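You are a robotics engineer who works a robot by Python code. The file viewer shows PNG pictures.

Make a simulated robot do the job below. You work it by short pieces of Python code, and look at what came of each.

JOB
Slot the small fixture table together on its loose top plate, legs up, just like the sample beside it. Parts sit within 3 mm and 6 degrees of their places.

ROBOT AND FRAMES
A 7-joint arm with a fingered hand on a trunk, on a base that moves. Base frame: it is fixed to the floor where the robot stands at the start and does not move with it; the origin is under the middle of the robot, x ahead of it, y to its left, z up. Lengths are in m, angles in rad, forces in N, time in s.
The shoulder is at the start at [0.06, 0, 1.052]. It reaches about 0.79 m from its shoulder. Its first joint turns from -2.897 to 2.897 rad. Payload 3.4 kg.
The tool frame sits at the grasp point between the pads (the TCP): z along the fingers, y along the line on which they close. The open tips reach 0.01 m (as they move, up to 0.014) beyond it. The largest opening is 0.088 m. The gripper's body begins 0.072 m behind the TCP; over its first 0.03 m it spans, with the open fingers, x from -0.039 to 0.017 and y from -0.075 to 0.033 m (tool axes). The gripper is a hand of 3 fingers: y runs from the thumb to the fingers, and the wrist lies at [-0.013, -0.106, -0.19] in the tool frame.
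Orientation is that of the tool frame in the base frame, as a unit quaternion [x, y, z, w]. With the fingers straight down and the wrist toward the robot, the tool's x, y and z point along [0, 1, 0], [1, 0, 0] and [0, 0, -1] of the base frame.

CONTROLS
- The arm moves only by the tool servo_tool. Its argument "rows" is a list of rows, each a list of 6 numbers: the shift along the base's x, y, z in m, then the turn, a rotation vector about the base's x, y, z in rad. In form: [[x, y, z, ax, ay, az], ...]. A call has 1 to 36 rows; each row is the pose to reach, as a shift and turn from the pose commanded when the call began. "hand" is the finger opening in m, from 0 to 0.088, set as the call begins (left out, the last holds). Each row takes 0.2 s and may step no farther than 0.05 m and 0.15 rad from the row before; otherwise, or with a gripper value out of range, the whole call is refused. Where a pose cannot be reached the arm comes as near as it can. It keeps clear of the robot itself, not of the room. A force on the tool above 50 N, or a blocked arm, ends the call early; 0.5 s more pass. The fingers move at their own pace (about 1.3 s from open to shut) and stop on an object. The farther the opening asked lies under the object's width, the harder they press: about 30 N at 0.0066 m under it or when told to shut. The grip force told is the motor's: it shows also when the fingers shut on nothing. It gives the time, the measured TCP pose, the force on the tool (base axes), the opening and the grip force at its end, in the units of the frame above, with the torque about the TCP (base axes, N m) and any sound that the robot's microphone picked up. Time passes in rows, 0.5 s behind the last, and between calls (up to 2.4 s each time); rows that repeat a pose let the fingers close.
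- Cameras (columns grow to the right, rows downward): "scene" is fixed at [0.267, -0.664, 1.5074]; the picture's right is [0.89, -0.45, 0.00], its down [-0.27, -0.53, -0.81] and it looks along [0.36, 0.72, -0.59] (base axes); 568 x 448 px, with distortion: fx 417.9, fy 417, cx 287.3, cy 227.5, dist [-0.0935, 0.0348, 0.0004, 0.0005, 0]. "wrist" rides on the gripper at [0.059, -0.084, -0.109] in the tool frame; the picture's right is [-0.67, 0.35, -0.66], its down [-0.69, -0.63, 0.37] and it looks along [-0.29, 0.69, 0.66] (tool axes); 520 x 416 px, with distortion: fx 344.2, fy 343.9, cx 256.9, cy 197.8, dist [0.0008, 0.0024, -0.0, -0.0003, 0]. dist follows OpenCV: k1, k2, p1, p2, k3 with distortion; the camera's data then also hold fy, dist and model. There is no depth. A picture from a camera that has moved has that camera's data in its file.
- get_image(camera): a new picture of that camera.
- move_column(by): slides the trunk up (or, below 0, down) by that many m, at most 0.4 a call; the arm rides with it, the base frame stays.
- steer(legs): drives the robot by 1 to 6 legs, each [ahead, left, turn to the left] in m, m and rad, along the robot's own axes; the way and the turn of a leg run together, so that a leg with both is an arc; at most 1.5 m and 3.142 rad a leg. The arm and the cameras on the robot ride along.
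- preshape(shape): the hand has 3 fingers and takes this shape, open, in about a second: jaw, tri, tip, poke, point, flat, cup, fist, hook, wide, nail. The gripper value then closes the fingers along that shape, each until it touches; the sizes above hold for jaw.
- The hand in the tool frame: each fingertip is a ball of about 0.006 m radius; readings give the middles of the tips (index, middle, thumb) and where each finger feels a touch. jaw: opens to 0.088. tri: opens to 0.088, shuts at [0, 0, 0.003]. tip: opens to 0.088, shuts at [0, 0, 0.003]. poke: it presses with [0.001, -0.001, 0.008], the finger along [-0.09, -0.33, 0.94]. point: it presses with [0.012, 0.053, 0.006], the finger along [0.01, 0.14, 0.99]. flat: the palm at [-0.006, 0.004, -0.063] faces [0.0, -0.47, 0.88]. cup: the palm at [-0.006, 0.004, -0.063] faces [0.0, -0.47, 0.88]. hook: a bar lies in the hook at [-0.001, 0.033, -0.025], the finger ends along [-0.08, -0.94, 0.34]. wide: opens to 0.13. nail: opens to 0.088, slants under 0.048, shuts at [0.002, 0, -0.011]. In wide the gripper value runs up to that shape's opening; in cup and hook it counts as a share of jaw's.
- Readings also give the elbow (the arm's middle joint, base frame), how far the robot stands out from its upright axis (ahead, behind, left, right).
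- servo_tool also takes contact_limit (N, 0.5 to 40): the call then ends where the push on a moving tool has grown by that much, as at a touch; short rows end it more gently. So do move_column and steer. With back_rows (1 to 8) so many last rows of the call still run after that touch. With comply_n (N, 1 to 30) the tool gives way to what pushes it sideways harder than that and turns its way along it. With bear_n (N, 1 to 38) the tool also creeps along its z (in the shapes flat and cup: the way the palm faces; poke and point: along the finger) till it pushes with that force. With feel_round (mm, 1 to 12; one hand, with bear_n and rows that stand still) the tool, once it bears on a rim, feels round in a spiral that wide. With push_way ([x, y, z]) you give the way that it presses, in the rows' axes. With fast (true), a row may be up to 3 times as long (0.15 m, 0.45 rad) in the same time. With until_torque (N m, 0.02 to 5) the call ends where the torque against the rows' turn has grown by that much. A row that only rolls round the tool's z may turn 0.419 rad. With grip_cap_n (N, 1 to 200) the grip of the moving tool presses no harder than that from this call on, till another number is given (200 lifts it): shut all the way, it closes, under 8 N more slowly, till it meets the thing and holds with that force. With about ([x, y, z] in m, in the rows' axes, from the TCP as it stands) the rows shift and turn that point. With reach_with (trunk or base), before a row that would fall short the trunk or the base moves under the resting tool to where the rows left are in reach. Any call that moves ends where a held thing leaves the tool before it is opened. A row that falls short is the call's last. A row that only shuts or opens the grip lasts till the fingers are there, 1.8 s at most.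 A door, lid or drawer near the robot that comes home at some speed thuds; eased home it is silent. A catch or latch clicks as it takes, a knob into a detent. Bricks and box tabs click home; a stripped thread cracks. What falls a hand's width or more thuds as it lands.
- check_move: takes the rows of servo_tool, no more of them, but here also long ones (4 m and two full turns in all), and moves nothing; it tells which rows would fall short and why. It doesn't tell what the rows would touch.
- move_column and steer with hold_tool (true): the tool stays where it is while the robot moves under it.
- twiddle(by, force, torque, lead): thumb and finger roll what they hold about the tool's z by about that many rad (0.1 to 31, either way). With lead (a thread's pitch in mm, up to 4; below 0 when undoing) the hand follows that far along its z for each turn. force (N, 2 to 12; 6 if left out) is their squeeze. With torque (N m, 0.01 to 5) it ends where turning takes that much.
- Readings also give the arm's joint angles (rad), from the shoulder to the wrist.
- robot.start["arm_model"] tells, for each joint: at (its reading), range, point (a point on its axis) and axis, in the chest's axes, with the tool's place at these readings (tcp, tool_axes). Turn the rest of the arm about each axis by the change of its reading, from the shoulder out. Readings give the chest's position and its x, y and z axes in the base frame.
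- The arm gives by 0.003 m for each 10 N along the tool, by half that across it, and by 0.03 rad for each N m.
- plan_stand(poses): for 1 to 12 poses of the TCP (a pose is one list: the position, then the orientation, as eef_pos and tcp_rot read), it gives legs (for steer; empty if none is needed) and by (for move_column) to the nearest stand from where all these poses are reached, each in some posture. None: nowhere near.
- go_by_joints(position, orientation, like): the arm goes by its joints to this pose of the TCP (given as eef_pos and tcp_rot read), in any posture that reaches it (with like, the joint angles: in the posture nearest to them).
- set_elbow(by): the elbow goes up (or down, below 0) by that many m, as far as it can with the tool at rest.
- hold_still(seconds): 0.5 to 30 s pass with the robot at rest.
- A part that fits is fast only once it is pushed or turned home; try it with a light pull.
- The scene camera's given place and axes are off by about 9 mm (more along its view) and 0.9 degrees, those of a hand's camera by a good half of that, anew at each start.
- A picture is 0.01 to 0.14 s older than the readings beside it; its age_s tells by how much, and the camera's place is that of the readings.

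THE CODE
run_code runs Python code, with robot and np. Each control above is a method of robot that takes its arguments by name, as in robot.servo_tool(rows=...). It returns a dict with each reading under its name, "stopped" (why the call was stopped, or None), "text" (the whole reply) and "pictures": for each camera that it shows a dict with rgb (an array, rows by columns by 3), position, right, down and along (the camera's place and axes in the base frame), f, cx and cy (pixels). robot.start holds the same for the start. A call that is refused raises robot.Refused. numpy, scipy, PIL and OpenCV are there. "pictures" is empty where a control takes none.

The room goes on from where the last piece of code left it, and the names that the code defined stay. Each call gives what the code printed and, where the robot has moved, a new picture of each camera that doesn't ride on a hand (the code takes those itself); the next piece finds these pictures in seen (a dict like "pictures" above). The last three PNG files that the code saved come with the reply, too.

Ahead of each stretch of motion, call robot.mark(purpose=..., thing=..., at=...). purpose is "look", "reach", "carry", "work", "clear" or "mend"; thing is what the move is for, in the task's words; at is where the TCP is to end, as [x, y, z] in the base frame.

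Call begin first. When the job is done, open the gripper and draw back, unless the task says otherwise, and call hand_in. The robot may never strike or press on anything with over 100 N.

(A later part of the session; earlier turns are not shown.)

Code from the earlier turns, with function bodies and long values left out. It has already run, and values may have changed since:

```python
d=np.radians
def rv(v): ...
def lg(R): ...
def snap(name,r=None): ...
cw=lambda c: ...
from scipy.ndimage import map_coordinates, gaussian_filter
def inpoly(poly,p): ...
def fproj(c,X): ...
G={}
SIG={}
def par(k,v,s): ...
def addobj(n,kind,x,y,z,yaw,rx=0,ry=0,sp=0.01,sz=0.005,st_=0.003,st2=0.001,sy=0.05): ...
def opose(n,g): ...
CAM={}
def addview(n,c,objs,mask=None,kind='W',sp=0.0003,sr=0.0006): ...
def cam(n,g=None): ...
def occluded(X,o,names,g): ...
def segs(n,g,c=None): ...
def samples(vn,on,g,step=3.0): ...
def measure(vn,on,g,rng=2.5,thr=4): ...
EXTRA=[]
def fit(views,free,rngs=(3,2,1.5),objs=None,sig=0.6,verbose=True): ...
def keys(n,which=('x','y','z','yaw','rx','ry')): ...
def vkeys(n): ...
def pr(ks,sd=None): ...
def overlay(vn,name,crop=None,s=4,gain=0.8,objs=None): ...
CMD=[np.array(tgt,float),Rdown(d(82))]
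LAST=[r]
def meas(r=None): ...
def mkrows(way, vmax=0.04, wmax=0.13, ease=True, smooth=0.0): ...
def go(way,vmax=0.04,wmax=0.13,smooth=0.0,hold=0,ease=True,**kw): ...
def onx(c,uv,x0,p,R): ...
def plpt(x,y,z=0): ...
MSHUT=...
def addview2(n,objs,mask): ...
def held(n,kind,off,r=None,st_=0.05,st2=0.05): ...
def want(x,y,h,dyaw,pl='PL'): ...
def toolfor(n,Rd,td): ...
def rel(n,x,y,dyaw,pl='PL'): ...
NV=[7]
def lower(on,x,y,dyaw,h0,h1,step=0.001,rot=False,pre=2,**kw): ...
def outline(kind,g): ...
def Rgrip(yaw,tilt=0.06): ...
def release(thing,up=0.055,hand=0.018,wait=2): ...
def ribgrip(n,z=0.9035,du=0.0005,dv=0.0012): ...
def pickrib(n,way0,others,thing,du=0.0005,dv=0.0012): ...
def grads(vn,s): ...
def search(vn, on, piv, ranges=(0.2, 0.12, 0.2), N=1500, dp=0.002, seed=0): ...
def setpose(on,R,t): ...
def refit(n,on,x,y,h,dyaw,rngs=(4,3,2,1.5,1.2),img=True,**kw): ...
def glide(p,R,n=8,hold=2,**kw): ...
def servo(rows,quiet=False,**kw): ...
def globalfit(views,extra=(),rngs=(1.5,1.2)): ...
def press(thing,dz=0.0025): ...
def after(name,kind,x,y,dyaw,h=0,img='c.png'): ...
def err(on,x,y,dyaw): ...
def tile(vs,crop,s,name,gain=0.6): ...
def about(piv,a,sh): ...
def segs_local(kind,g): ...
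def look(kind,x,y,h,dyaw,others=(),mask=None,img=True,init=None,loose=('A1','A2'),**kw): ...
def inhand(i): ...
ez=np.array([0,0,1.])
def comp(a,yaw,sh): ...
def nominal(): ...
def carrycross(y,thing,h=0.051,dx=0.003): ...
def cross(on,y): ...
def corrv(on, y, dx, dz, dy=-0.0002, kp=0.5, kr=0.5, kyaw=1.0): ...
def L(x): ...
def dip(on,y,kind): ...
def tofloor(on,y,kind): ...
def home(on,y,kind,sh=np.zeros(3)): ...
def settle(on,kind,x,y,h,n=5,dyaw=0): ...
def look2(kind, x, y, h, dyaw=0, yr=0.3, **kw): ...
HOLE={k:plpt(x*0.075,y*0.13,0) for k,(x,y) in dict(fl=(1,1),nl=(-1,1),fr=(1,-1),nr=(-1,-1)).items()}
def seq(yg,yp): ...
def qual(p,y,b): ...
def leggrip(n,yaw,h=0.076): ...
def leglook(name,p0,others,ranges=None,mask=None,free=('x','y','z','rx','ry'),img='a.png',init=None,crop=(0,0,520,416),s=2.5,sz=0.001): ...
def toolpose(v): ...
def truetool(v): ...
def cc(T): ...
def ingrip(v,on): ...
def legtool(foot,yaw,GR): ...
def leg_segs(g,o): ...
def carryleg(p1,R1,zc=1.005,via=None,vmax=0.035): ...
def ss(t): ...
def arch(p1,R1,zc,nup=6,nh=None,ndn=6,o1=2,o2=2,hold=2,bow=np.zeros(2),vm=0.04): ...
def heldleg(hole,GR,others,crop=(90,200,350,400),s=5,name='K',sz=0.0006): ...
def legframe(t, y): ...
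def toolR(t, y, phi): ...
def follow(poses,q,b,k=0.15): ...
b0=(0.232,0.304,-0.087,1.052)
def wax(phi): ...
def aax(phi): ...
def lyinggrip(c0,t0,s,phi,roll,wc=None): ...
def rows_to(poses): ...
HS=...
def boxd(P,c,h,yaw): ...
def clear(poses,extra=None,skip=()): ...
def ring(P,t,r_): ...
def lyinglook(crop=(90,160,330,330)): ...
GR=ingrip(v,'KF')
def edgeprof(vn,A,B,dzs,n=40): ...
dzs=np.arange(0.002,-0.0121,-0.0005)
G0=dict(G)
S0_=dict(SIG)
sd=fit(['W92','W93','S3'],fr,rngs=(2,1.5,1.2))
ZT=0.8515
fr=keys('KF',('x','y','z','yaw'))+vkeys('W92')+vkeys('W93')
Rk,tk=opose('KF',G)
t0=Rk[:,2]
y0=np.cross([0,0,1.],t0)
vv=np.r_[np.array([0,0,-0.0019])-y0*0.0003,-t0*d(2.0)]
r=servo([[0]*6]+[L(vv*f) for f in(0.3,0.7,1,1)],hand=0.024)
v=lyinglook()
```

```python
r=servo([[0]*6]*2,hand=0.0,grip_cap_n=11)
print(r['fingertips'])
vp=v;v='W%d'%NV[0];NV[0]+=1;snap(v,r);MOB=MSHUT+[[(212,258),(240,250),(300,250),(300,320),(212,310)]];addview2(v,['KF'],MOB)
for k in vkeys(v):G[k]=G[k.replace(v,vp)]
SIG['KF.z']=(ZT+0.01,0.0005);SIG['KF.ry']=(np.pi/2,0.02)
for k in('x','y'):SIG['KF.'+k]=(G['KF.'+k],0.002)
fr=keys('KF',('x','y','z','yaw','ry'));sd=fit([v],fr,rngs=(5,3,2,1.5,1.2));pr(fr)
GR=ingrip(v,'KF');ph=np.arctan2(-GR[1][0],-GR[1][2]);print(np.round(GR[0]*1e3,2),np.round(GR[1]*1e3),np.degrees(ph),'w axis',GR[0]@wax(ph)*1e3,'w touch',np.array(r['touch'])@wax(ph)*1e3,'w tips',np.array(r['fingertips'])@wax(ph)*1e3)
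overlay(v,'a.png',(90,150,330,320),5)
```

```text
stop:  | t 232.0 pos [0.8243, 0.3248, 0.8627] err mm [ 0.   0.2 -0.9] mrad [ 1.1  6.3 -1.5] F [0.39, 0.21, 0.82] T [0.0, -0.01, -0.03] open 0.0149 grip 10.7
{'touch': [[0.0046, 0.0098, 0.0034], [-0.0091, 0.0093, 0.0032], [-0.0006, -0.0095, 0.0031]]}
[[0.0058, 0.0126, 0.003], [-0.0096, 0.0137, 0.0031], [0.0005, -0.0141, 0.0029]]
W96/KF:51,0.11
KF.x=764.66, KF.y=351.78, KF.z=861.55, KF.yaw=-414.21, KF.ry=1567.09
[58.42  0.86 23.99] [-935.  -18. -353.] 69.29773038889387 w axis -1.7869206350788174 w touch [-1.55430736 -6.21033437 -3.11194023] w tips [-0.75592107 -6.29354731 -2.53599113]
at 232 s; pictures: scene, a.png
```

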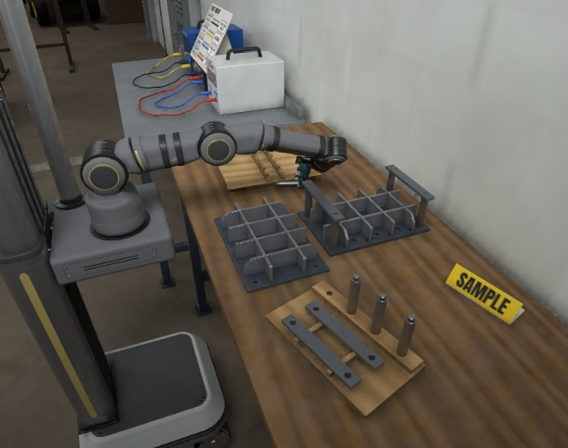

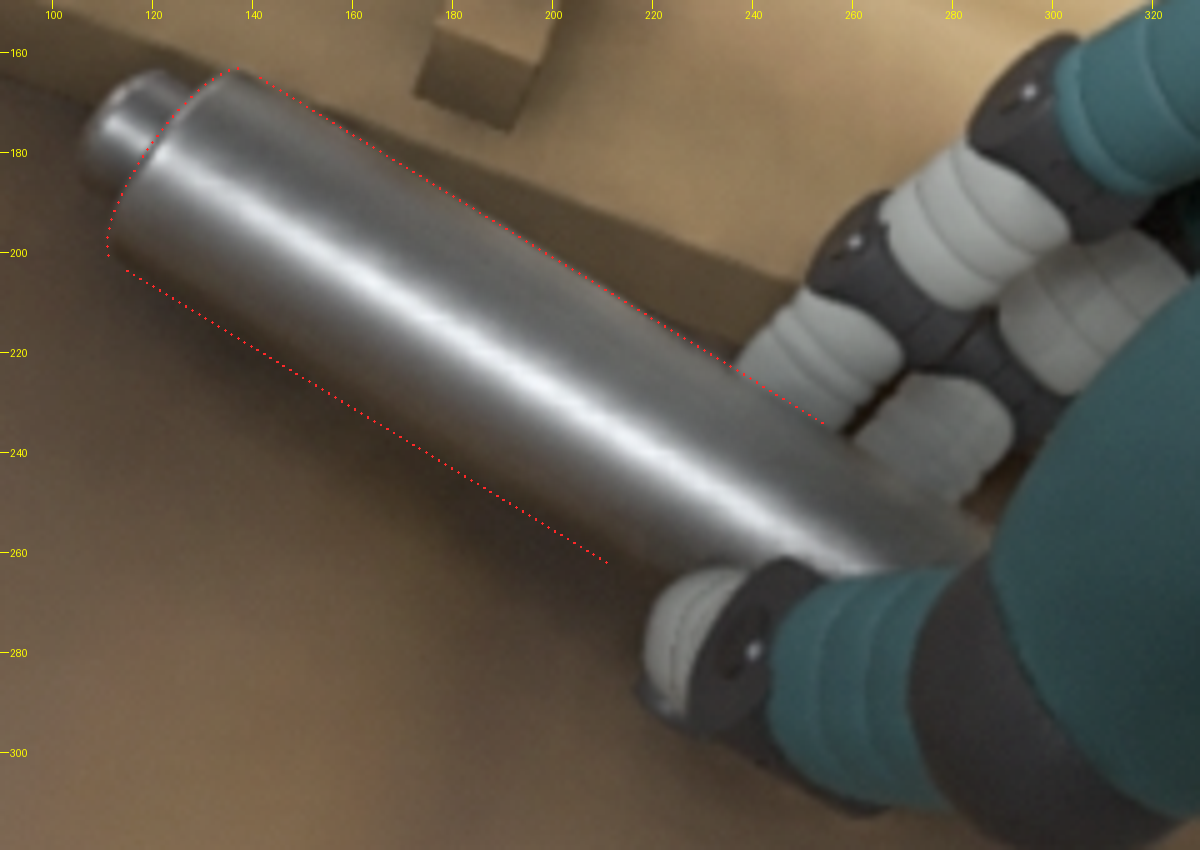

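```python
def placeR(GR,yw):
    a=GR[1];yt=np.array([0,1.,0]);yt=yt-a*(yt@a);yt/=np.linalg.norm(yt);y=np.array([np.cos(d(yw)),np.sin(d(yw)),0]);t=np.array([0,0,1.])
    return np.c_[t,y,np.cross(t,y)]@np.c_[a,yt,np.cross(a,yt)].T
Rq=placeR(GR,-20);f0=CMD[0]+CMD[1]@GR[0];f1=HOLE['fl']+[0,0,0.015];A_=lg(Rq@CMD[1].T);print(np.degrees(np.linalg.norm(A_)));R0_=CMD[1].copy()
def upr(s):
    R=rv(A_*s)@R0_;h=ss((s-0.1)/0.9) if s>0.1 else 0
    f=f0+(f1-f0)*np.r_[h,h,0]+np.r_[-y0[:2]*0.006*min(1,s*8)*(1-h),0];f[2]=f0[2]+(0.024*np.sin(min(1,s*3)*np.pi/2))+(f1[2]-f0[2]-0.024)*ss((s-0.75)/0.25)
    return f-R@GR[0],R
path=[upr(s) for s in np.linspace(0,1,21)]
ex_=np.array([np.r_[GR[0]+GR[1]*h,r_] for h,r_ in((-0.002,0.0052),(0.008,0.011),(0.045,0.01),(0.09,0.01))])
print(clear(path[2:],ex_));print(follow(path,np.array(r['joint angles']),b0)[3::4])
print(robot.check_move(rows=rows_to(path[1:]))['text'][:300])
robot.mark(purpose='carry',thing='leg',at=list(map(float,path[-1][0]-[0,0,0.015])))
r=servo(rows_to([upr(s) for s in(0.015,0.05,0.10,0.155,0.205,0.24,0.25,0.25)]))
def gripview(GR,name='KH',mask=None,crop=(90,150,330,320),others=(),sa=0.003,s=5,sw=0.0015):
    # leg pose in the hand from the wrist picture
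    v='W%d'%NV[0];NV[0]+=1;snap(v,LAST[0]);addview2(v,list(others),MOB if mask is None else mask)
    pt,Rt=truetool(v);ax=Rt@GR[1]
    def put():
        pt,Rt=truetool(v);ax=Rt@GR[1];yw=np.arctan2(ax[1],ax[0]) if ax[2]<0.95 else 0;a=rv([0,0,-yw])@ax;w=np.cross([0,0,1.],a);w=w/np.linalg.norm(w)*np.arccos(a[2])
        addobj(name,'leg',*(pt+Rt@GR[0]),yw,rx=w[0],ry=w[1],sp=sa,sz=sa,st_=0.06,st2=0.06,sy=1e-4)
    if others:
        put();CAM[v]['occ']=[name];nominal();fit([v],vkeys(v),rngs=(6,4,3,2,1.5),verbose=False);CAM[v]['occ']=[]
    put();CAM[v]['objs']=[name]+list(others)
    def pri(g):
        pt,Rt=TT;Rk,tk=opose(name,g);q=Rt.T@(tk+Rk[:,2]*HG-pt)-(GR[0]+GR[1]*HG);return q/np.array([sw,0.0005,sw])
    HG=-(GR[0]-[-0.001,0,0.0027])@GR[1];TT=truetool(v);EXTRA.append(pri)
    for k in 'xyz':SIG[name+'.'+k]=(G[name+'.'+k],0.02)
    try:
        fr=keys(name,('x','y','z','rx','ry'));sd=fit([v],fr,rngs=(8,5,3,2,1.5,1.2),objs=[name])
    finally:EXTRA.remove(pri)
    g=ingrip(v,name);ph=np.arctan2(-g[1][0],-g[1][2]);HG2=-(g[0]-[-0.001,0,0.0027])@g[1]
    print('in grip foot',np.round(g[0]*1e3,2),'axis',np.round(g[1]*1e3),'phi %.1f'%np.degrees(ph),'grip pt',np.round((g[0]+g[1]*HG2)*1e3,2),'h %.1f'%(HG2*1e3),'sd',[round(float(sd[k])*1e3,2) for k in fr])
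    overlay(v,'a.png',crop,s);return v,g
v,g=gripview(GR)
```

```text
120.50186463611303
{'table': (9.4, 0, 20), 'ribsL': (21.0, 18, 20), 'ribsC': (17.0, 18, 20), 'sbar': (27.4, 12, 22), 'sribs': (53.7, 13, 1), 'rack': (10.5, 0, 20), 'combs': (15.8, 0, 20), 'comb3': (59.4, 18, 15)}
[([-0.03, 0.79, -0.14, 1.27, 0.71, 1.01, -1.4], 0.0, 0.99), ([-0.32, 0.51, -0.37, 1.65, 0.45, 0.63, -1.09], 0.0, 0.91), ([-0.91, 0.47, -0.89, 1.91, -0.04, 0.41, -0.42], 0.0, 0.66), ([-1.35, 0.85, -1.28, 2.01, -0.16, 0.45, 0.06], 0.0, 0.56), ([-1.42, 1.29, -1.3, 1.88, -0.12, 0.73, 0.39], 0.0, 0.69)]
every row is in reach
fingertips at the last pose, as now bent (base frame): [[0.712, 0.225, 0.93], [0.712, 0.22, 0.944], [0.687, 0.233, 0.936]]
stop:  | t 234.0 pos [0.806, 0.3002, 0.9055] err mm [-0.   0.1 -0.8] mrad [ 0.1 -3.4 -1.4] F [0.1, -0.4, -3.0] T [-0.02, -0.03, -0.03] open 0.0142 grip 10.6
{'touch': [[0.005, 0.0093, 0.004], [-0.0076, 0.0086, 0.0021], [0.0006, -0.0103, 0.003]]}
W97/KH:13,0.44
in grip foot [58.38  0.63 24.11] axis [-934.  -15. -356.] phi 69.1 grip pt [-0.59 -0.29  1.63] h 63.1 sd [2.04, 0.94, 3.25, 27.46, 53.35]
at 234 s; pictures: scene, a.png
```

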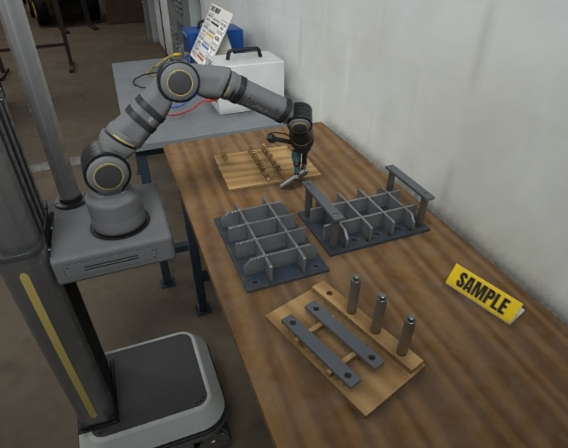

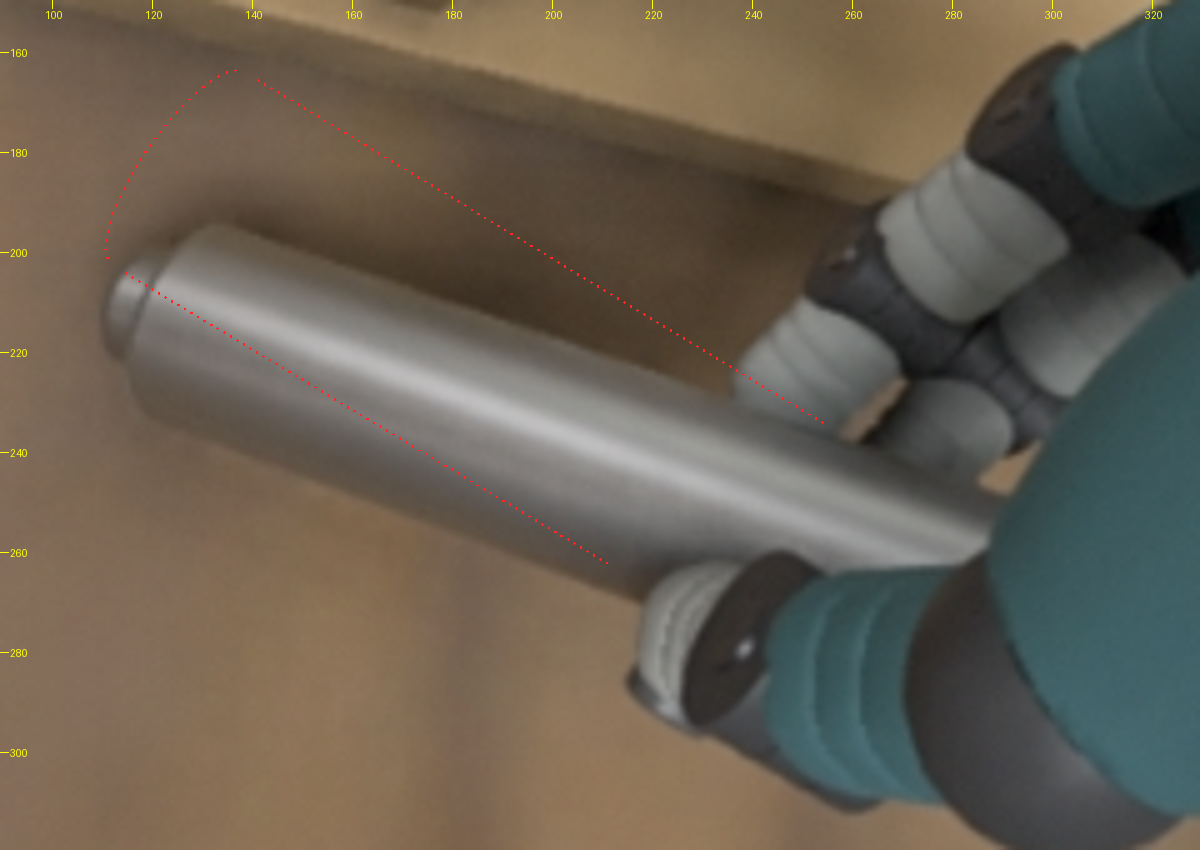

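```python
def gripview(GR,name='KH',mask=None,crop=(90,150,330,320),others=(),s=5,sw=0.0015,scan=(-45,15),v=None,scany=(-6,6)):
    if v is None:
        v='W%d'%NV[0];NV[0]+=1;snap(v,LAST[0]);addview2(v,list(others),MOB if mask is None else mask)
    HG=-(GR[0]-[-0.001,0,0.0027])@GR[1];gp=GR[0]+GR[1]*HG
    def put(dphi=0,dy=0):
        a_=rv([0,d(dphi),0])@GR[1];a_=a_+np.array([0,d(dy),0]);a_/=np.linalg.norm(a_)
        pt,Rt=truetool(v);ax=Rt@a_;yw=np.arctan2(ax[1],ax[0]) if ax[2]<0.95 else 0;a=rv([0,0,-yw])@ax;w=np.cross([0,0,1.],a);w=w/np.linalg.norm(w)*np.arccos(a[2])
        addobj(name,'leg',*(pt+Rt@(gp-a_*HG)),yw,rx=w[0],ry=w[1],sp=0.02,sz=0.02,st_=0.06,st2=0.06,sy=1e-4)
    gx,gy=grads(v,1.5);CAM[v]['objs']=[name];best=[]
    for dp in np.arange(scan[0],scan[1]+.1,1.0):
        for dy in np.arange(scany[0],scany[1]+.1,1.5):
            put(dp,dy);idx,fr,uv,nr=samples(v,name,G);u=uv.round().astype(int)
            e=np.linalg.norm(gx[u[:,1],u[:,0]]*nr[:,:1]+gy[u[:,1],u[:,0]]*nr[:,1:],axis=1);best.append((np.sqrt(e).mean(),dp,dy))
    best.sort(reverse=True);print(np.round(best[:3],2).tolist());dp,dy=best[0][1:]
    if others:
        put(dp,dy);CAM[v]['objs']=list(others);CAM[v]['occ']=[name];nominal();fit([v],vkeys(v),rngs=(6,4,3,2,1.5));CAM[v]['occ']=[]
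    put(dp,dy);CAM[v]['objs']=[name]+list(others);TT=truetool(v)
    def pri(g):
        pt,Rt=TT;Rk,tk=opose(name,g);q=Rt.T@(tk+Rk[:,2]*HG-pt)-gp;return q/np.array([sw,0.0005,sw])
    EXTRA.append(pri)
    try:
        fr=keys(name,('x','y','z','rx','ry'));sd=fit([v],fr,rngs=(4,3,2,1.5,1.2),objs=[name])
    finally:EXTRA.remove(pri)
    g=ingrip(v,name);ph=np.arctan2(-g[1][0],-g[1][2]);HG2=-(g[0]-[-0.001,0,0.0027])@g[1]
    print('in grip foot',np.round(g[0]*1e3,2),'axis',np.round(g[1]*1e3),'phi %.1f'%np.degrees(ph),'grip pt',np.round((g[0]+g[1]*HG2)*1e3,2),'h %.1f'%(HG2*1e3),'sd',[round(float(sd[k])*1e3,2) for k in fr])
    print('foot',np.round(opose(name,G)[1],4),'axis',np.round(opose(name,G)[0][:,2],3))
    overlay(v,'a.png',crop,s);return v,g
v,g=gripview(GR,v='W97')
v,g=gripview(GR)
```

```text
[[2.96, -22.0, -1.5], [2.93, -21.0, 0.0], [2.92, -23.0, -1.5]]
W97/KH:78,0.16
in grip foot [45.94  2.56 45.41] axis [-733.  -43. -679.] phi 47.2 grip pt [-0.61 -0.15  2.29] h 63.5 sd [0.58, 0.33, 1.42, 12.74, 24.03]
foot [0.7679 0.3265 0.8613] axis [ 0.604 -0.436  0.667]
[[2.96, -22.0, -1.5], [2.94, -21.0, 0.0], [2.92, -23.0, -1.5]]
W98/KH:79,0.18
in grip foot [45.95  2.6  45.46] axis [-733.  -43. -679.] phi 47.2 grip pt [-0.62 -0.15  2.3 ] h 63.6 sd [0.58, 0.33, 1.42, 12.67, 23.97]
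foot [0.7679 0.3265 0.8613] axis [ 0.604 -0.437  0.667]
at 234 s; pictures: a.png
```

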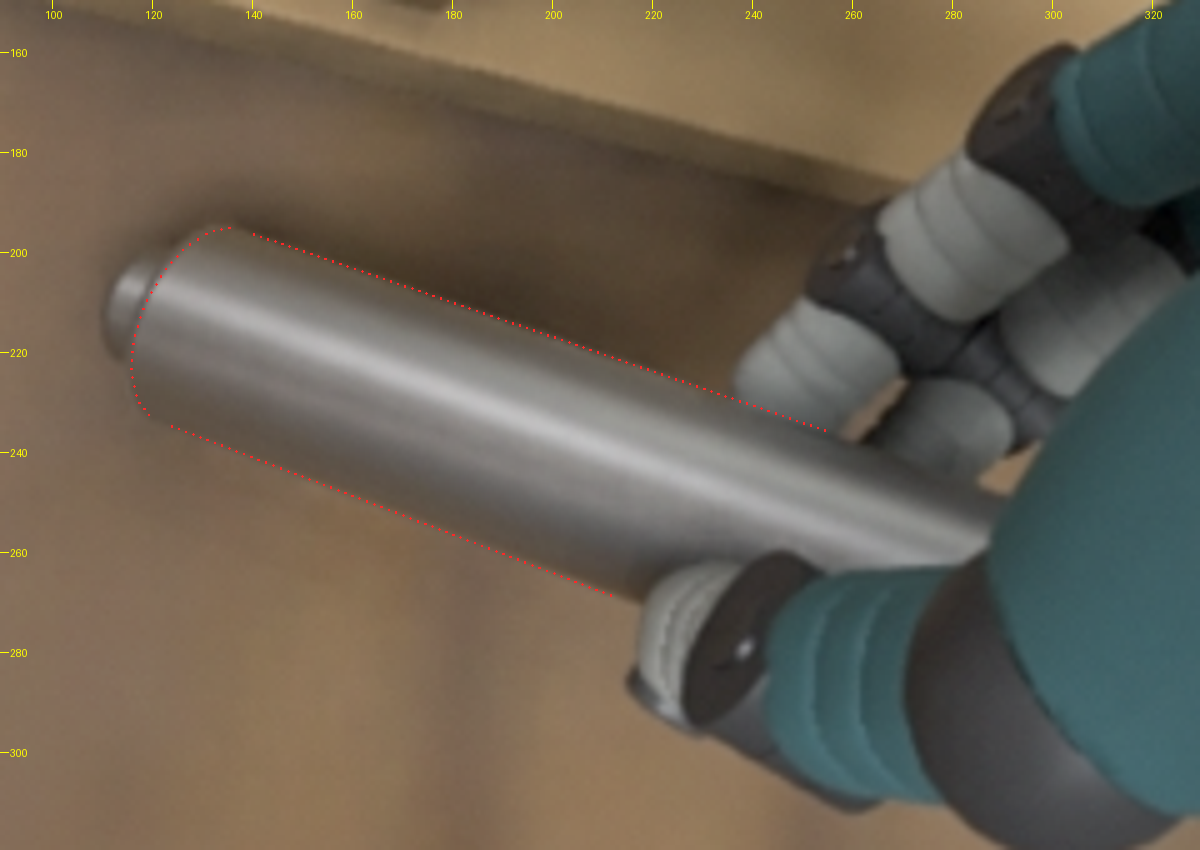

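```python
GR=g;q1=np.array(LAST[0]['joint angles']);print(q1)
def GRphi(GR,ph):
    HG=-(GR[0]-[-0.001,0,0.0027])@GR[1];gp=GR[0]+GR[1]*HG;p0=np.arctan2(-GR[1][0],-GR[1][2]);a=rv([0,ph-p0,0])@GR[1];return gp-a*HG,a
for ph in(47,35,20):
    g2=GRphi(GR,d(ph))
    for yw in(70,50,30,10,-10,-25,-40):
        Rq=placeR(g2,yw);pq=HOLE['fl']-Rq@g2[0]
        o=follow([tuple(CMD),(pq+[0,0,0.02],Rq),(pq,Rq)],q1,b0);cl=clear([(pq,Rq)]);k=min(cl,key=lambda k:cl[k][0])
        print(ph,yw,'turn %.0f'%np.degrees(np.linalg.norm(lg(Rq@CMD[1].T))),o[0][1:],o[1],k,cl[k])
```

```text
[-0.082  0.703 -0.183  1.379  0.674  0.911 -1.358]
47 70 turn 55 (0.1125, 0.0) ([0.38, 0.14, 0.04, 2.39, 1.75, 0.68, -3.0], 0.1455, 0.0) ribsC (17.6, 0, 2)
47 50 turn 48 (0.197, 0.0) ([-0.04, 0.06, -0.19, 2.47, 2.45, 0.42, -3.0], 0.2303, 0.0) ribsC (19.0, 0, 2)
47 30 turn 50 (0.0, 0.1) ([-0.52, 0.1, -0.45, 2.47, 0.47, -0.41, -1.35], 0.0, 0.09) ribsL (18.9, 0, 5)
47 10 turn 58 (0.0, 0.24) ([-1.51, 0.77, -1.39, 2.33, 0.11, -0.03, -0.21], 0.0, 0.23) ribsL (18.7, 0, 5)
47 -10 turn 71 (0.0, 0.46) ([-1.45, 0.96, -1.34, 2.12, 0.01, 0.36, 0.21], 0.0, 0.45) ribsL (19.0, 0, 5)
47 -25 turn 82 (0.0, 0.63) ([-1.33, 1.02, -1.28, 1.92, -0.02, 0.66, 0.4], 0.0, 0.64) ribsL (20.2, 0, 2)
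47 -40 turn 94 (0.0, 0.76) ([-1.18, 1.07, -1.21, 1.71, -0.0, 0.94, 0.53], 0.0, 0.86) ribsC (19.6, 0, 0)
35 70 turn 44 (0.0, 0.13) ([0.41, 0.17, 0.07, 2.26, 1.34, 0.66, -2.97], 0.0, 0.03) ribsC (17.7, 0, 2)
35 50 turn 37 (0.0, 0.19) ([0.22, 0.08, 0.02, 2.37, 1.77, 0.35, -3.0], 0.0062, 0.0) ribsC (19.1, 0, 2)
35 30 turn 39 (0.0, 0.19) ([-0.06, 0.07, -0.09, 2.39, 0.17, -0.14, -1.04], 0.0, 0.17) ribsL (20.6, 0, 5)
35 10 turn 50 (0.0, 0.27) ([-1.39, 0.47, -1.35, 2.31, -0.07, 0.01, -0.17], 0.0, 0.25) ribsL (19.9, 0, 2)
35 -10 turn 65 (0.0, 0.43) ([-1.38, 0.72, -1.33, 2.15, -0.02, 0.3, 0.2], 0.0, 0.41) ribsL (19.7, 0, 2)
35 -25 turn 78 (0.0, 0.58) ([-1.31, 0.84, -1.28, 2.0, 0.01, 0.55, 0.39], 0.0, 0.57) ribsL (20.3, 0, 2)
35 -40 turn 91 (0.0, 0.7) ([-1.2, 0.93, -1.24, 1.83, 0.05, 0.81, 0.55], 0.0, 0.74) ribsC (20.1, 0, 1)
20 70 turn 32 (0.0, 0.54) ([0.3, 0.26, -0.03, 2.05, 0.96, 0.8, -2.44], 0.0, 0.52) ribsC (17.8, 0, 2)
20 50 turn 22 (0.0, 0.4) ([0.17, 0.16, -0.08, 2.18, 1.09, 0.53, -2.23], 0.0, 0.39) ribsC (19.2, 0, 2)
20 30 turn 27 (0.0, 0.33) ([-0.02, 0.11, -0.18, 2.25, 1.05, 0.24, -1.85], 0.0, 0.31) ribsL (21.4, 0, 2)
20 10 turn 42 (0.0, 0.33) ([-0.75, 0.15, -0.8, 2.26, -0.11, 0.11, -0.28], 0.0, 0.31) ribsL (20.0, 0, 2)
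20 -10 turn 60 (0.0, 0.4) ([-1.21, 0.4, -1.22, 2.18, -0.12, 0.25, 0.2], 0.0, 0.38) ribsL (19.8, 0, 2)
20 -25 turn 74 (0.0, 0.49) ([-1.25, 0.59, -1.26, 2.09, 0.02, 0.42, 0.38], 0.0, 0.47) ribsC (19.5, 0, 1)
20 -40 turn 89 (0.0, 0.61) ([-1.22, 0.74, -1.27, 1.97, 0.1, 0.62, 0.56], 0.0, 0.59) ribsC (18.0, 0, 1)
at 234 s; pictures: none, as the robot has not moved
```

```python
Rq=placeR(GR,-27);A_=lg(Rq@CMD[1].T);R0_=CMD[1].copy();p0=CMD[0].copy();p1=HOLE['fl']+[0.008,0.018,0.026]-Rq@GR[0]
N=17;path=[]
for i in range(1,N+1):
    s=ss(i/N);z=p0[2]+(p1[2]-p0[2])*np.sin(min(1,ss(i/N)**0.6*1.25)*np.pi/2);path.append((np.r_[p0[:2]+(p1[:2]-p0[:2])*s,z],rv(A_*s)@R0_))
for ph in(47,30):
    g2=GRphi(GR,d(ph));ex_=np.array([np.r_[g2[0]+g2[1]*h,r_] for h,r_ in((-0.002,0.0052),(0.008,0.011),(0.045,0.01),(0.09,0.01))]);print(clear(path[1:],ex_))
print([round(float((p+R@GR[0])[2]),3) for p,R in path],np.linalg.norm(A_)*np.pi/2/N)
rows=rows_to(path+[path[-1]]);print(robot.check_move(rows=rows)['text'][:120])
robot.mark(purpose='carry',thing='leg',at=list(map(float,HOLE['fl']-Rq@GR[0])))
r=servo(rows);print(r['joint angles'])
v,g=gripview(GR,others=['PL','A1','B4','B3','A2'],crop=(0,0,520,416),s=2.5,scan=(-40,10))
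```

```text
{'table': (12.1, 0, 19), 'ribsL': (28.2, 15, 20), 'ribsC': (35.5, 15, 20), 'sbar': (50.8, 15, 4), 'sribs': (70.6, 15, 20), 'rack': (29.9, 0, 20), 'combs': (35.4, 0, 20), 'comb3': (92.9, 15, 15)}
{'table': (0.5, 0, 19), 'ribsL': (21.3, 15, 20), 'ribsC': (20.4, 15, 20), 'sbar': (50.8, 15, 4), 'sribs': (64.1, 13, 20), 'rack': (36.8, 0, 20), 'combs': (44.6, 0, 20), 'comb3': (92.9, 15, 15)}
[0.866, 0.872, 0.877, 0.881, 0.884, 0.887, 0.888, 0.889, 0.888, 0.887, 0.886, 0.885, 0.885, 0.885, 0.885, 0.885, 0.885] 0.134505577956651
every row is in reach
fingertips at the last pose, as now bent (base frame): [[0.72, 0.243, 0.942], [0.717, 0.235, 0.953
stop:  | t 238.3 pos [0.7084, 0.2502, 0.9491] err mm [-1.   1.6 -0.3] mrad [-3.  -3.3 -0.5] F [0.0, -0.3, -2.8] T [0.04, 0.0, -0.03] open 0.0139 grip 11.2
{'touch': [[0.0036, 0.0085, 0.0034], [-0.0078, 0.0099, 0.0024], [0.0004, -0.0101, 0.0031]]}
[-1.318, 0.958, -1.264, 1.831, -0.099, 0.787, 0.454]
[[2.56, 6.0, 6.0], [2.56, 5.0, 4.5], [2.54, 7.0, 6.0]]
W99/PL:85,0.09 W99/A1:215,0.25 W99/B4:170,0.16 W99/B3:99,0.32 W99/A2:1,1.17
W99/KH:67,0.20
in grip foot [49.07 -0.77 44.09] axis [-770.   11. -637.] phi 50.4 grip pt [-0.98 -0.04  2.68] h 65.0 sd [0.24, 1.41, 0.9, 26.64, 5.51]
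foot [0.706  0.2521 0.8827] axis [ 0.021 -0.072  0.997]
at 238 s; pictures: scene, a.png
```

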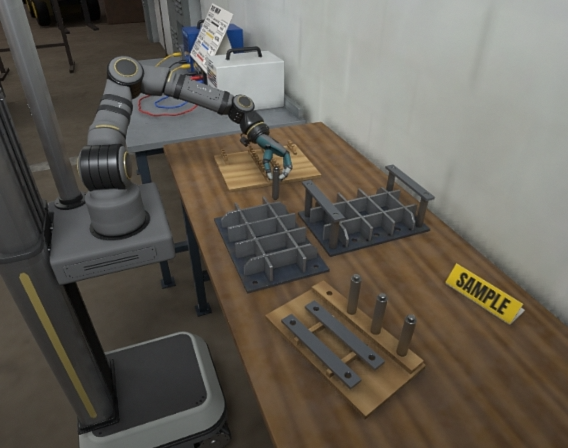

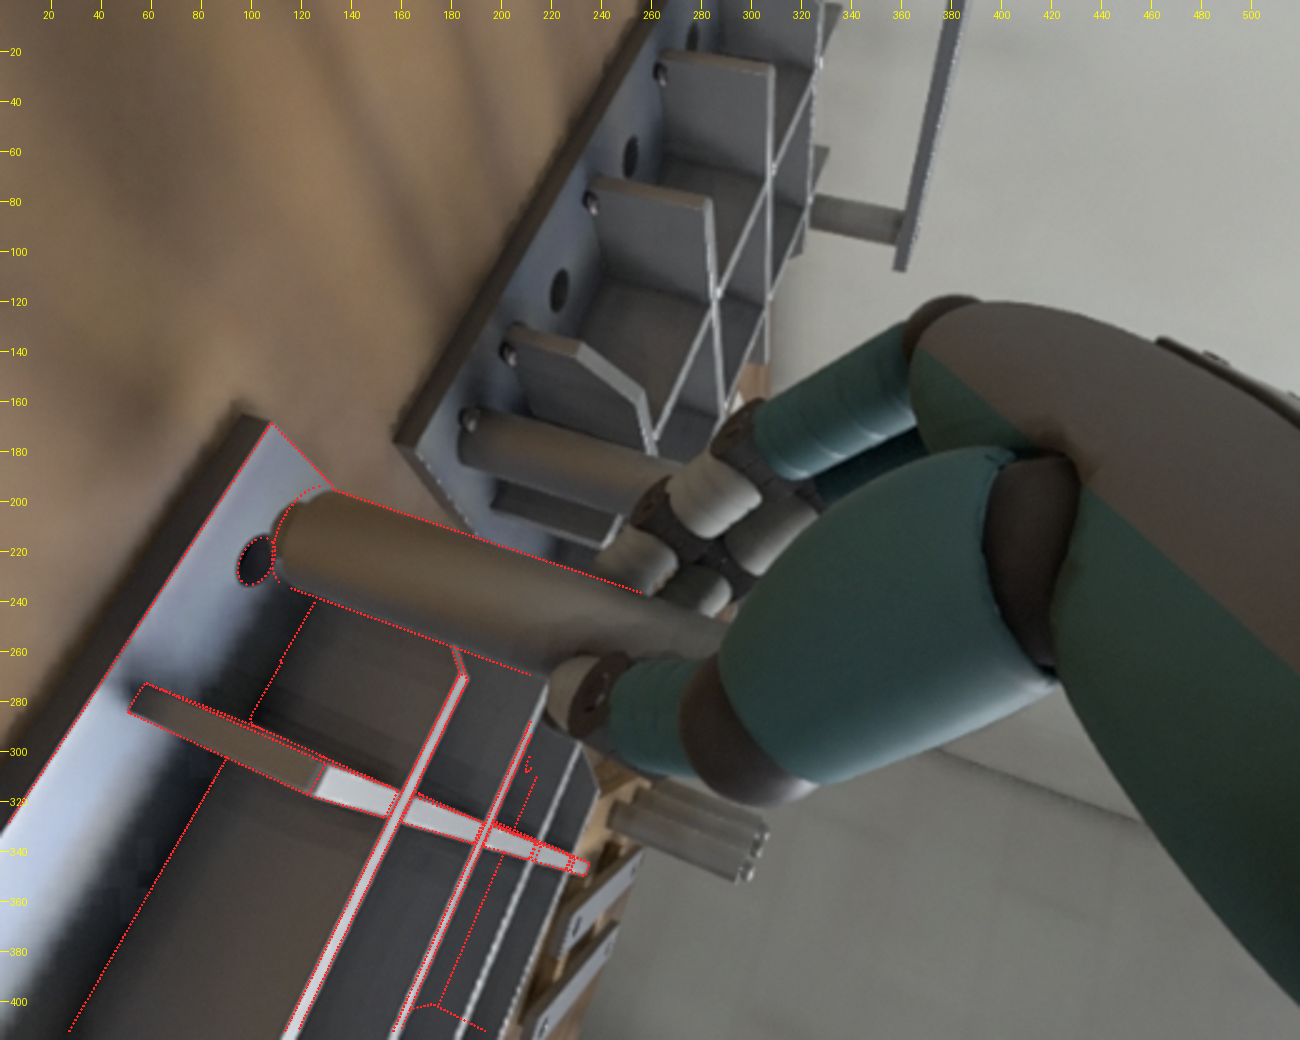

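```python
NS=[4]
def both(v,GR,S,others,name='KH',smask=None,sw=0.001,scrop=None,wcrop=(80,160,300,310),prior_ax=0.03,sothers=('PL','A1','A2','B4','B3','B2','B1'),ws=5.5):
    sn='S%d'%NS[0];NS[0]+=1
    pt,Rt=truetool(v);HG=-(GR[0]-[-0.001,0,0.0027])@GR[1];gp=GR[0]+GR[1]*HG;ax=Rt@GR[1]
    addobj(name,'leg',*(pt+Rt@GR[0]),0,rx=-ax[1],ry=ax[0],sp=0.02,sz=0.02,st_=prior_ax,st2=prior_ax,sy=1e-4)
    addview(sn,S,[name],None,'S');CAM[sn]['occ']=list(sothers)
    c=cam(sn);P=pt+HS[:,:3]@Rt.T;uv=fproj(c,P);D=np.linalg.norm(P-c['position'],axis=1);th=np.linspace(0,2*np.pi,12,endpoint=False)
    CAM[sn]['mask']=[u+np.c_[np.cos(th),np.sin(th)]*(r_*418/D_+1.0) for u,r_,D_ in list(zip(uv,HS[:,3],D))[:3]] if smask is None else smask
    CAM[v]['objs']=[name]+list(others)
    def pri(g):
        Rk,tk=opose(name,g);q=Rt.T@(tk+Rk[:,2]*HG-pt)-gp;return q/np.array([sw,0.0005,sw])
    EXTRA.append(pri)
    try:
        fr=keys(name,('x','y','z','rx','ry'));sd=fit([v,sn],fr,rngs=(2,1.5,1.2,1.2),objs=[name])
    finally:EXTRA.remove(pri)
    g=ingrip(v,name);ph=np.arctan2(-g[1][0],-g[1][2]);HG2=-(g[0]-[-0.001,0,0.0027])@g[1]
    print('in grip foot',np.round(g[0]*1e3,2),'axis',np.round(g[1]*1e3),'phi %.1f'%np.degrees(ph),'grip pt',np.round((g[0]+g[1]*HG2)*1e3,2),'h %.1f'%(HG2*1e3),'sd',[round(float(sd[k])*1e3,2) for k in fr])
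    print('foot',np.round(opose(name,G)[1],4),'axis',np.round(opose(name,G)[0][:,2],3))
    overlay(v,'a.png',wcrop,ws);u=fproj(c,opose(name,G)[1][None]+[0,0,0.04])[0];overlay(sn,'b.png',(u[0]-30,u[1]-32,u[0]+30,u[1]+32),14,objs=[name,'B4','A1','PL'])
    return g
Scur=robot.get_image(camera='scene')['pictures']['scene']
g=both(v,GR,Scur,['PL','A1','B4','B3'])
```

```text
W99/KH:71,0.11 S4/KH:18,0.31
in grip foot [46.96  0.91 45.44] axis [-741.  -19. -671.] phi 47.8 grip pt [-0.66 -0.32  2.33] h 64.2 sd [0.17, 0.84, 0.52, 16.74, 4.55]
foot [0.7064 0.2492 0.8832] axis [ 0.014 -0.019  1.   ]
at 238 s; pictures: a.png, b.png
```

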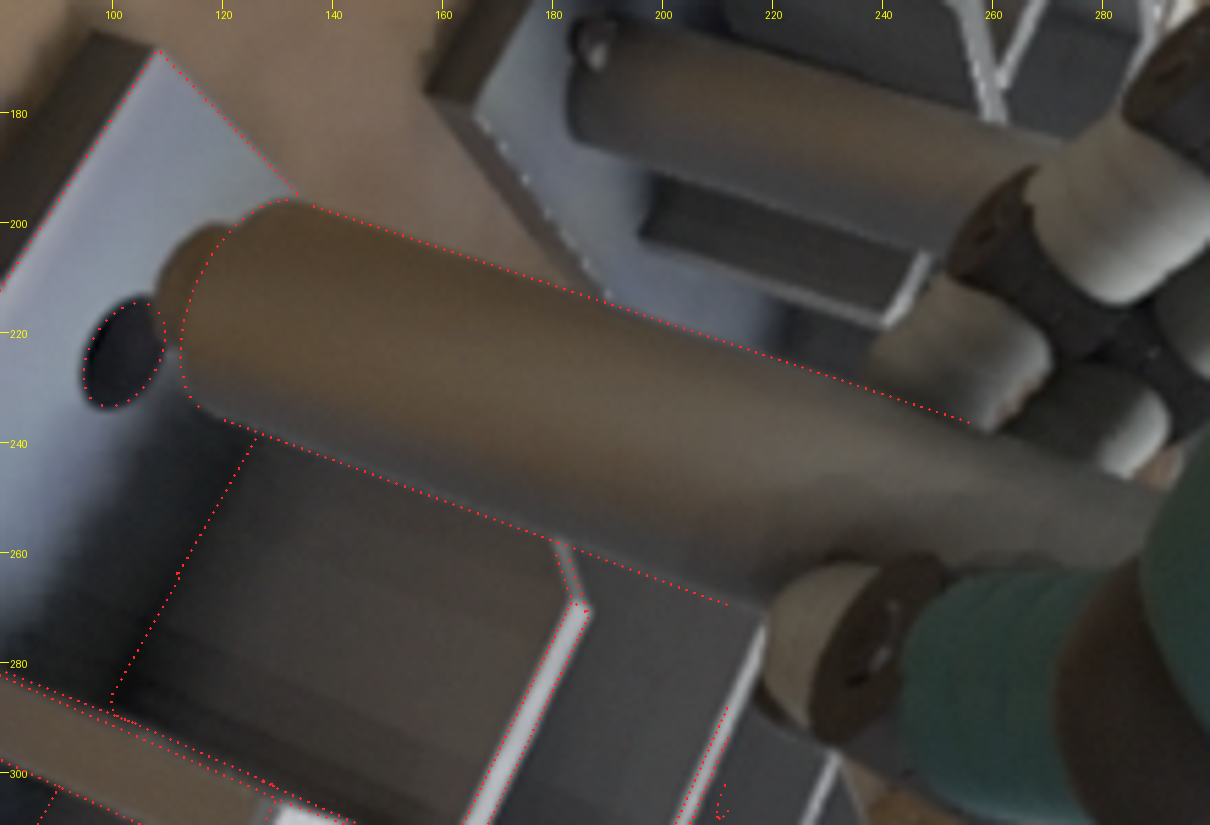

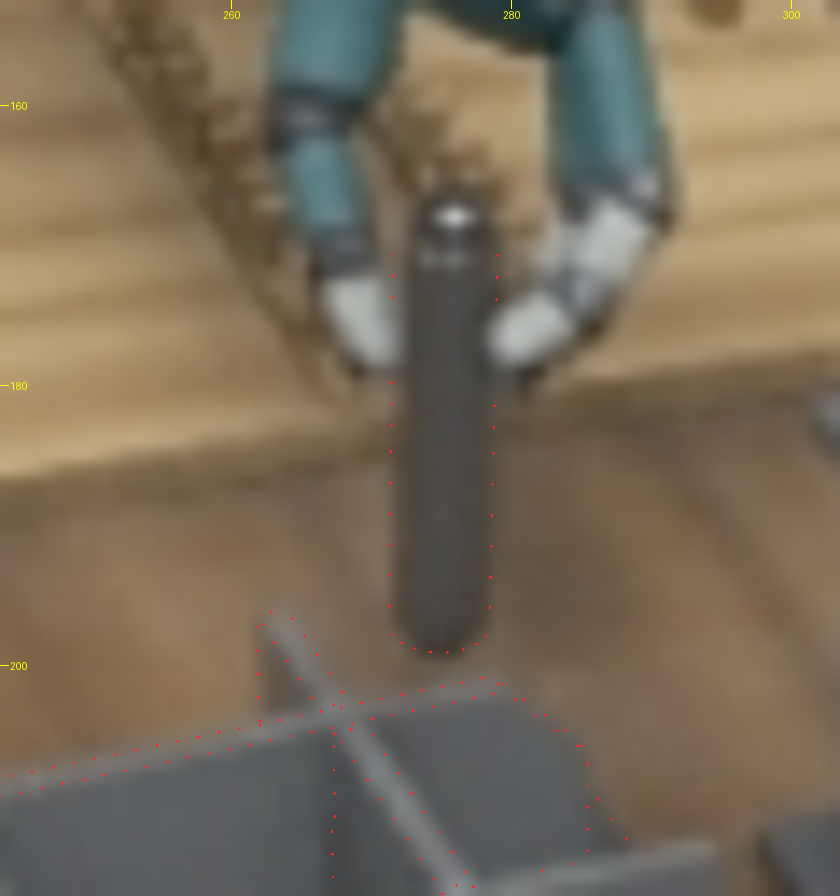

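```python
def footmove(name,target,kt=1.0,err=0.5):
    # tool step that takes the fitted foot to target and sets the leg upright
    Rk,tk=opose(name,G);a=np.cross(Rk[:,2],ez)*kt;pt,Rt=truetool(VV[0]);e=pt-CMD[0]
    return np.r_[target+rv(a)@(pt-tk)-pt+e*err,a]
VV=[v];GR=g
vv=footmove('KH',HOLE['fl']+[0,0,0.0097],kt=0.7);print(np.round(vv*1e3,1))
rows=[L(np.r_[vv[:2]*ss(i/6),vv[2]*ss(i/8),vv[3:]*ss(i/6)]) for i in range(1,9)];r=servo(rows+[rows[-1]]*2)
def legview(GR,hole,others,mask=None,wcrop=(60,160,280,310),**kw):
    v='W%d'%NV[0];NV[0]+=1;snap(v,LAST[0]);addview2(v,list(others),MOB if mask is None else mask);nominal();VV[0]=v
    pt,Rt=truetool(v);ax=Rt@GR[1];addobj('KH','leg',*(pt+Rt@GR[0]),0,rx=-ax[1],ry=ax[0]);c=cam(v)
    # hide the leg's image while fitting the camera
    import cv2
    P=np.concatenate([ring(pt+Rt@(GR[0]+GR[1]*h),ax,r_) for h,r_ in((-0.0075,0.0062),(-0.001,0.0112),(0.09,0.0112))]);hull=cv2.convexHull(fproj(c,P).astype(np.float32))[:,0]
    m0=CAM[v]['mask'];CAM[v]['mask']=list(m0)+[hull];fit([v],vkeys(v),rngs=(6,4,3,2,1.5,1.2));CAM[v]['mask']=m0
    S=robot.get_image(camera='scene')['pictures']['scene']
    g=both(v,GR,S,others,wcrop=wcrop,**kw);Rk,tk=opose('KH',G)
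    print('foot-hole',np.round((tk-hole)*1e3,2),'tip',np.round((tk-Rk[:,2]*0.0065-hole)*1e3,2),'lean',np.round(Rk[:2,2]*1e3),'tool err',np.round((truetool(v)[0]-CMD[0])*1e3,1));return g
g=legview(GR,HOLE['fl'],['PL','A1','B4','B3'])
```

```text
[ -7.2 -19.  -15.2 -13.1  -9.7   0. ]
stop:  | t 240.6 pos [0.7003, 0.2297, 0.9332] err mm [-1.9  0.1 -1. ] mrad [5.7 1.5 0.4] F [0.0, -0.48, -2.34] T [0.03, 0.04, -0.06] open 0.014 grip 10.8
{'touch': [[0.0029, 0.0096, 0.0034], [-0.0079, 0.0091, 0.0023], [0.0011, -0.009, 0.0033]]}
W100/PL:96,0.04 W100/A1:163,0.17 W100/B4:168,0.15 W100/B3:80,0.25
W100/KH:75,0.07 S5/KH:7,0.44
in grip foot [46.96  0.77 45.4 ] axis [-743.  -17. -669.] phi 48.0 grip pt [-0.77 -0.32  2.46] h 64.2 sd [0.18, 0.99, 0.59, 18.36, 4.58]
foot [0.6991 0.2296 0.8681] axis [ 0.006 -0.016  1.   ]
foot-hole [-1.2   0.88  9.36] tip [-1.24  0.98  2.86] lean [  6. -16.] tool err [-1.4  0.9 -0.8]
at 241 s; pictures: scene, a.png, b.png
```

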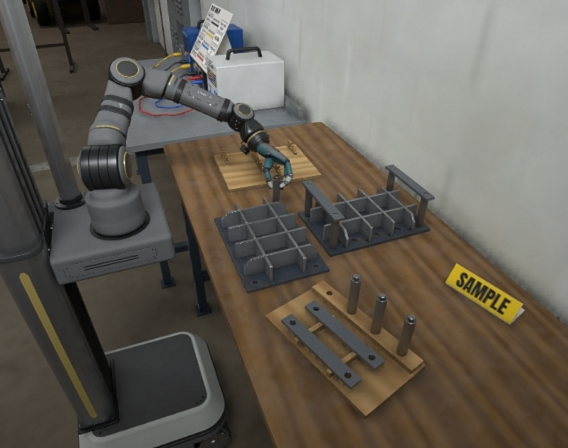

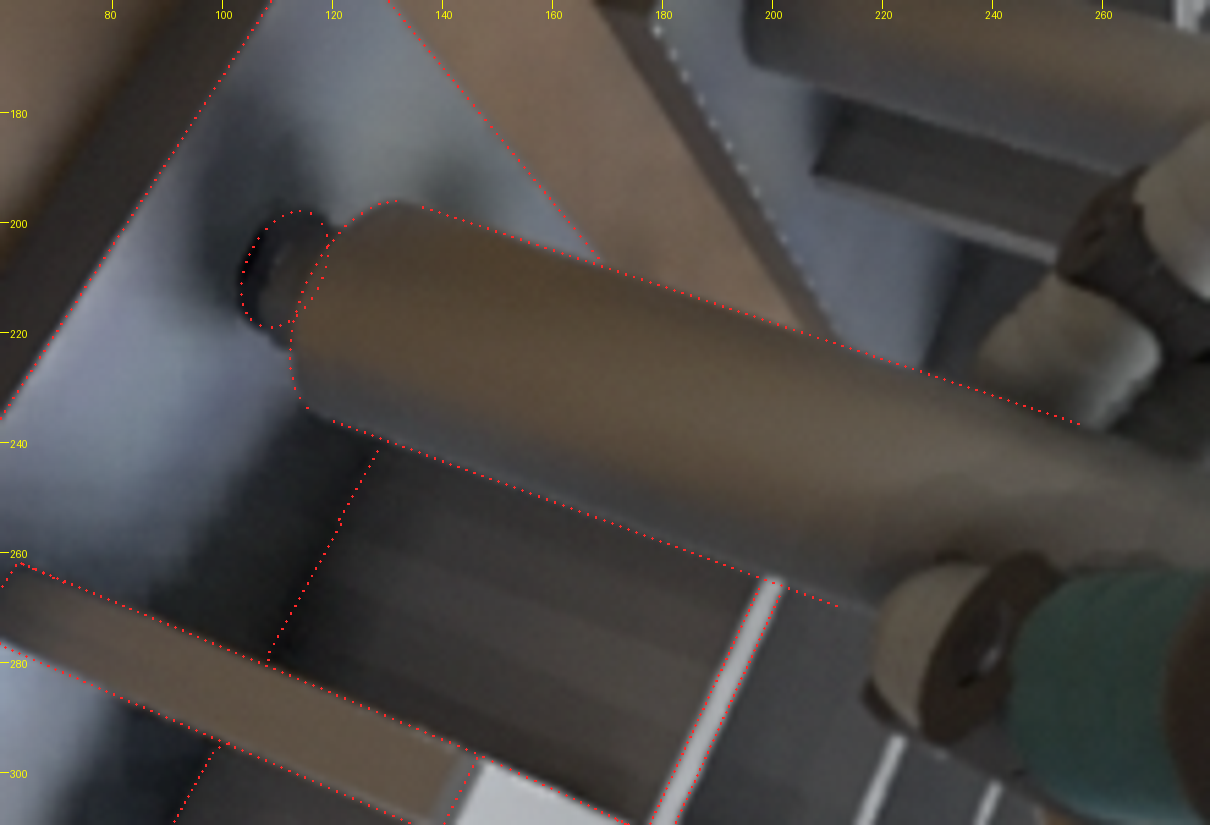

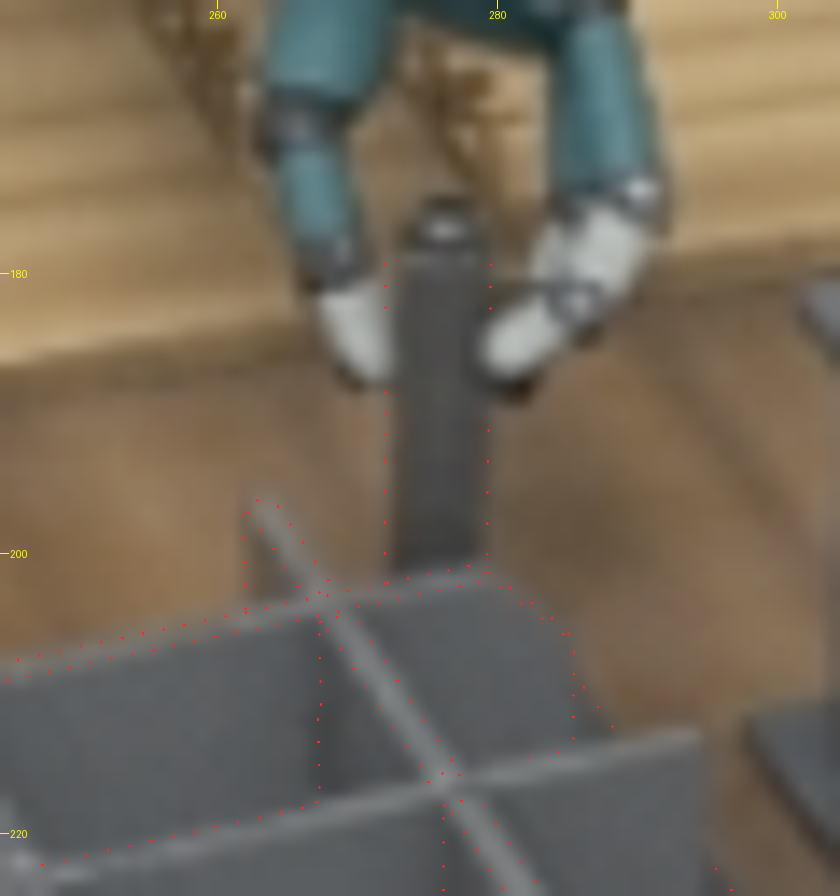

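```python
GR=g
vv=np.array([0.0005,-0.0003,-0.0019,0,0,0]);r=servo([L(vv*f) for f in(0.35,0.75,1,1,1)])
g=legview(GR,HOLE['fl'],['PL','A1','B4','B3'])
```

```text
stop:  | t 241.7 pos [0.7018, 0.2293, 0.9319] err mm [-0.9 -0.  -0.4] mrad [5.7 1.5 0.4] F [-0.22, -0.12, -2.5] T [0.03, -0.04, 0.03] open 0.0144 grip 10.9
{'touch': [[0.0038, 0.0095, 0.0041], [-0.0076, 0.0089, 0.0023], [-0.0002, -0.0097, 0.0029]]}
W101/PL:95,0.06 W101/A1:169,0.17 W101/B4:166,0.17 W101/B3:81,0.29
W101/KH:72,0.09 S6/KH:7,0.23
in grip foot [46.84  0.13 45.62] axis [-743.   -8. -670.] phi 48.0 grip pt [-0.9  -0.36  2.59] h 64.3 sd [0.17, 0.99, 0.59, 18.35, 4.64]
foot [0.6991 0.2288 0.8665] axis [ 0.014 -0.019  1.   ]
foot-hole [-1.2  -0.    7.78] tip [-1.3   0.12  1.28] lean [ 14. -19.] tool err [-1.2  0.3 -0.4]
at 242 s; pictures: scene, a.png, b.png
```

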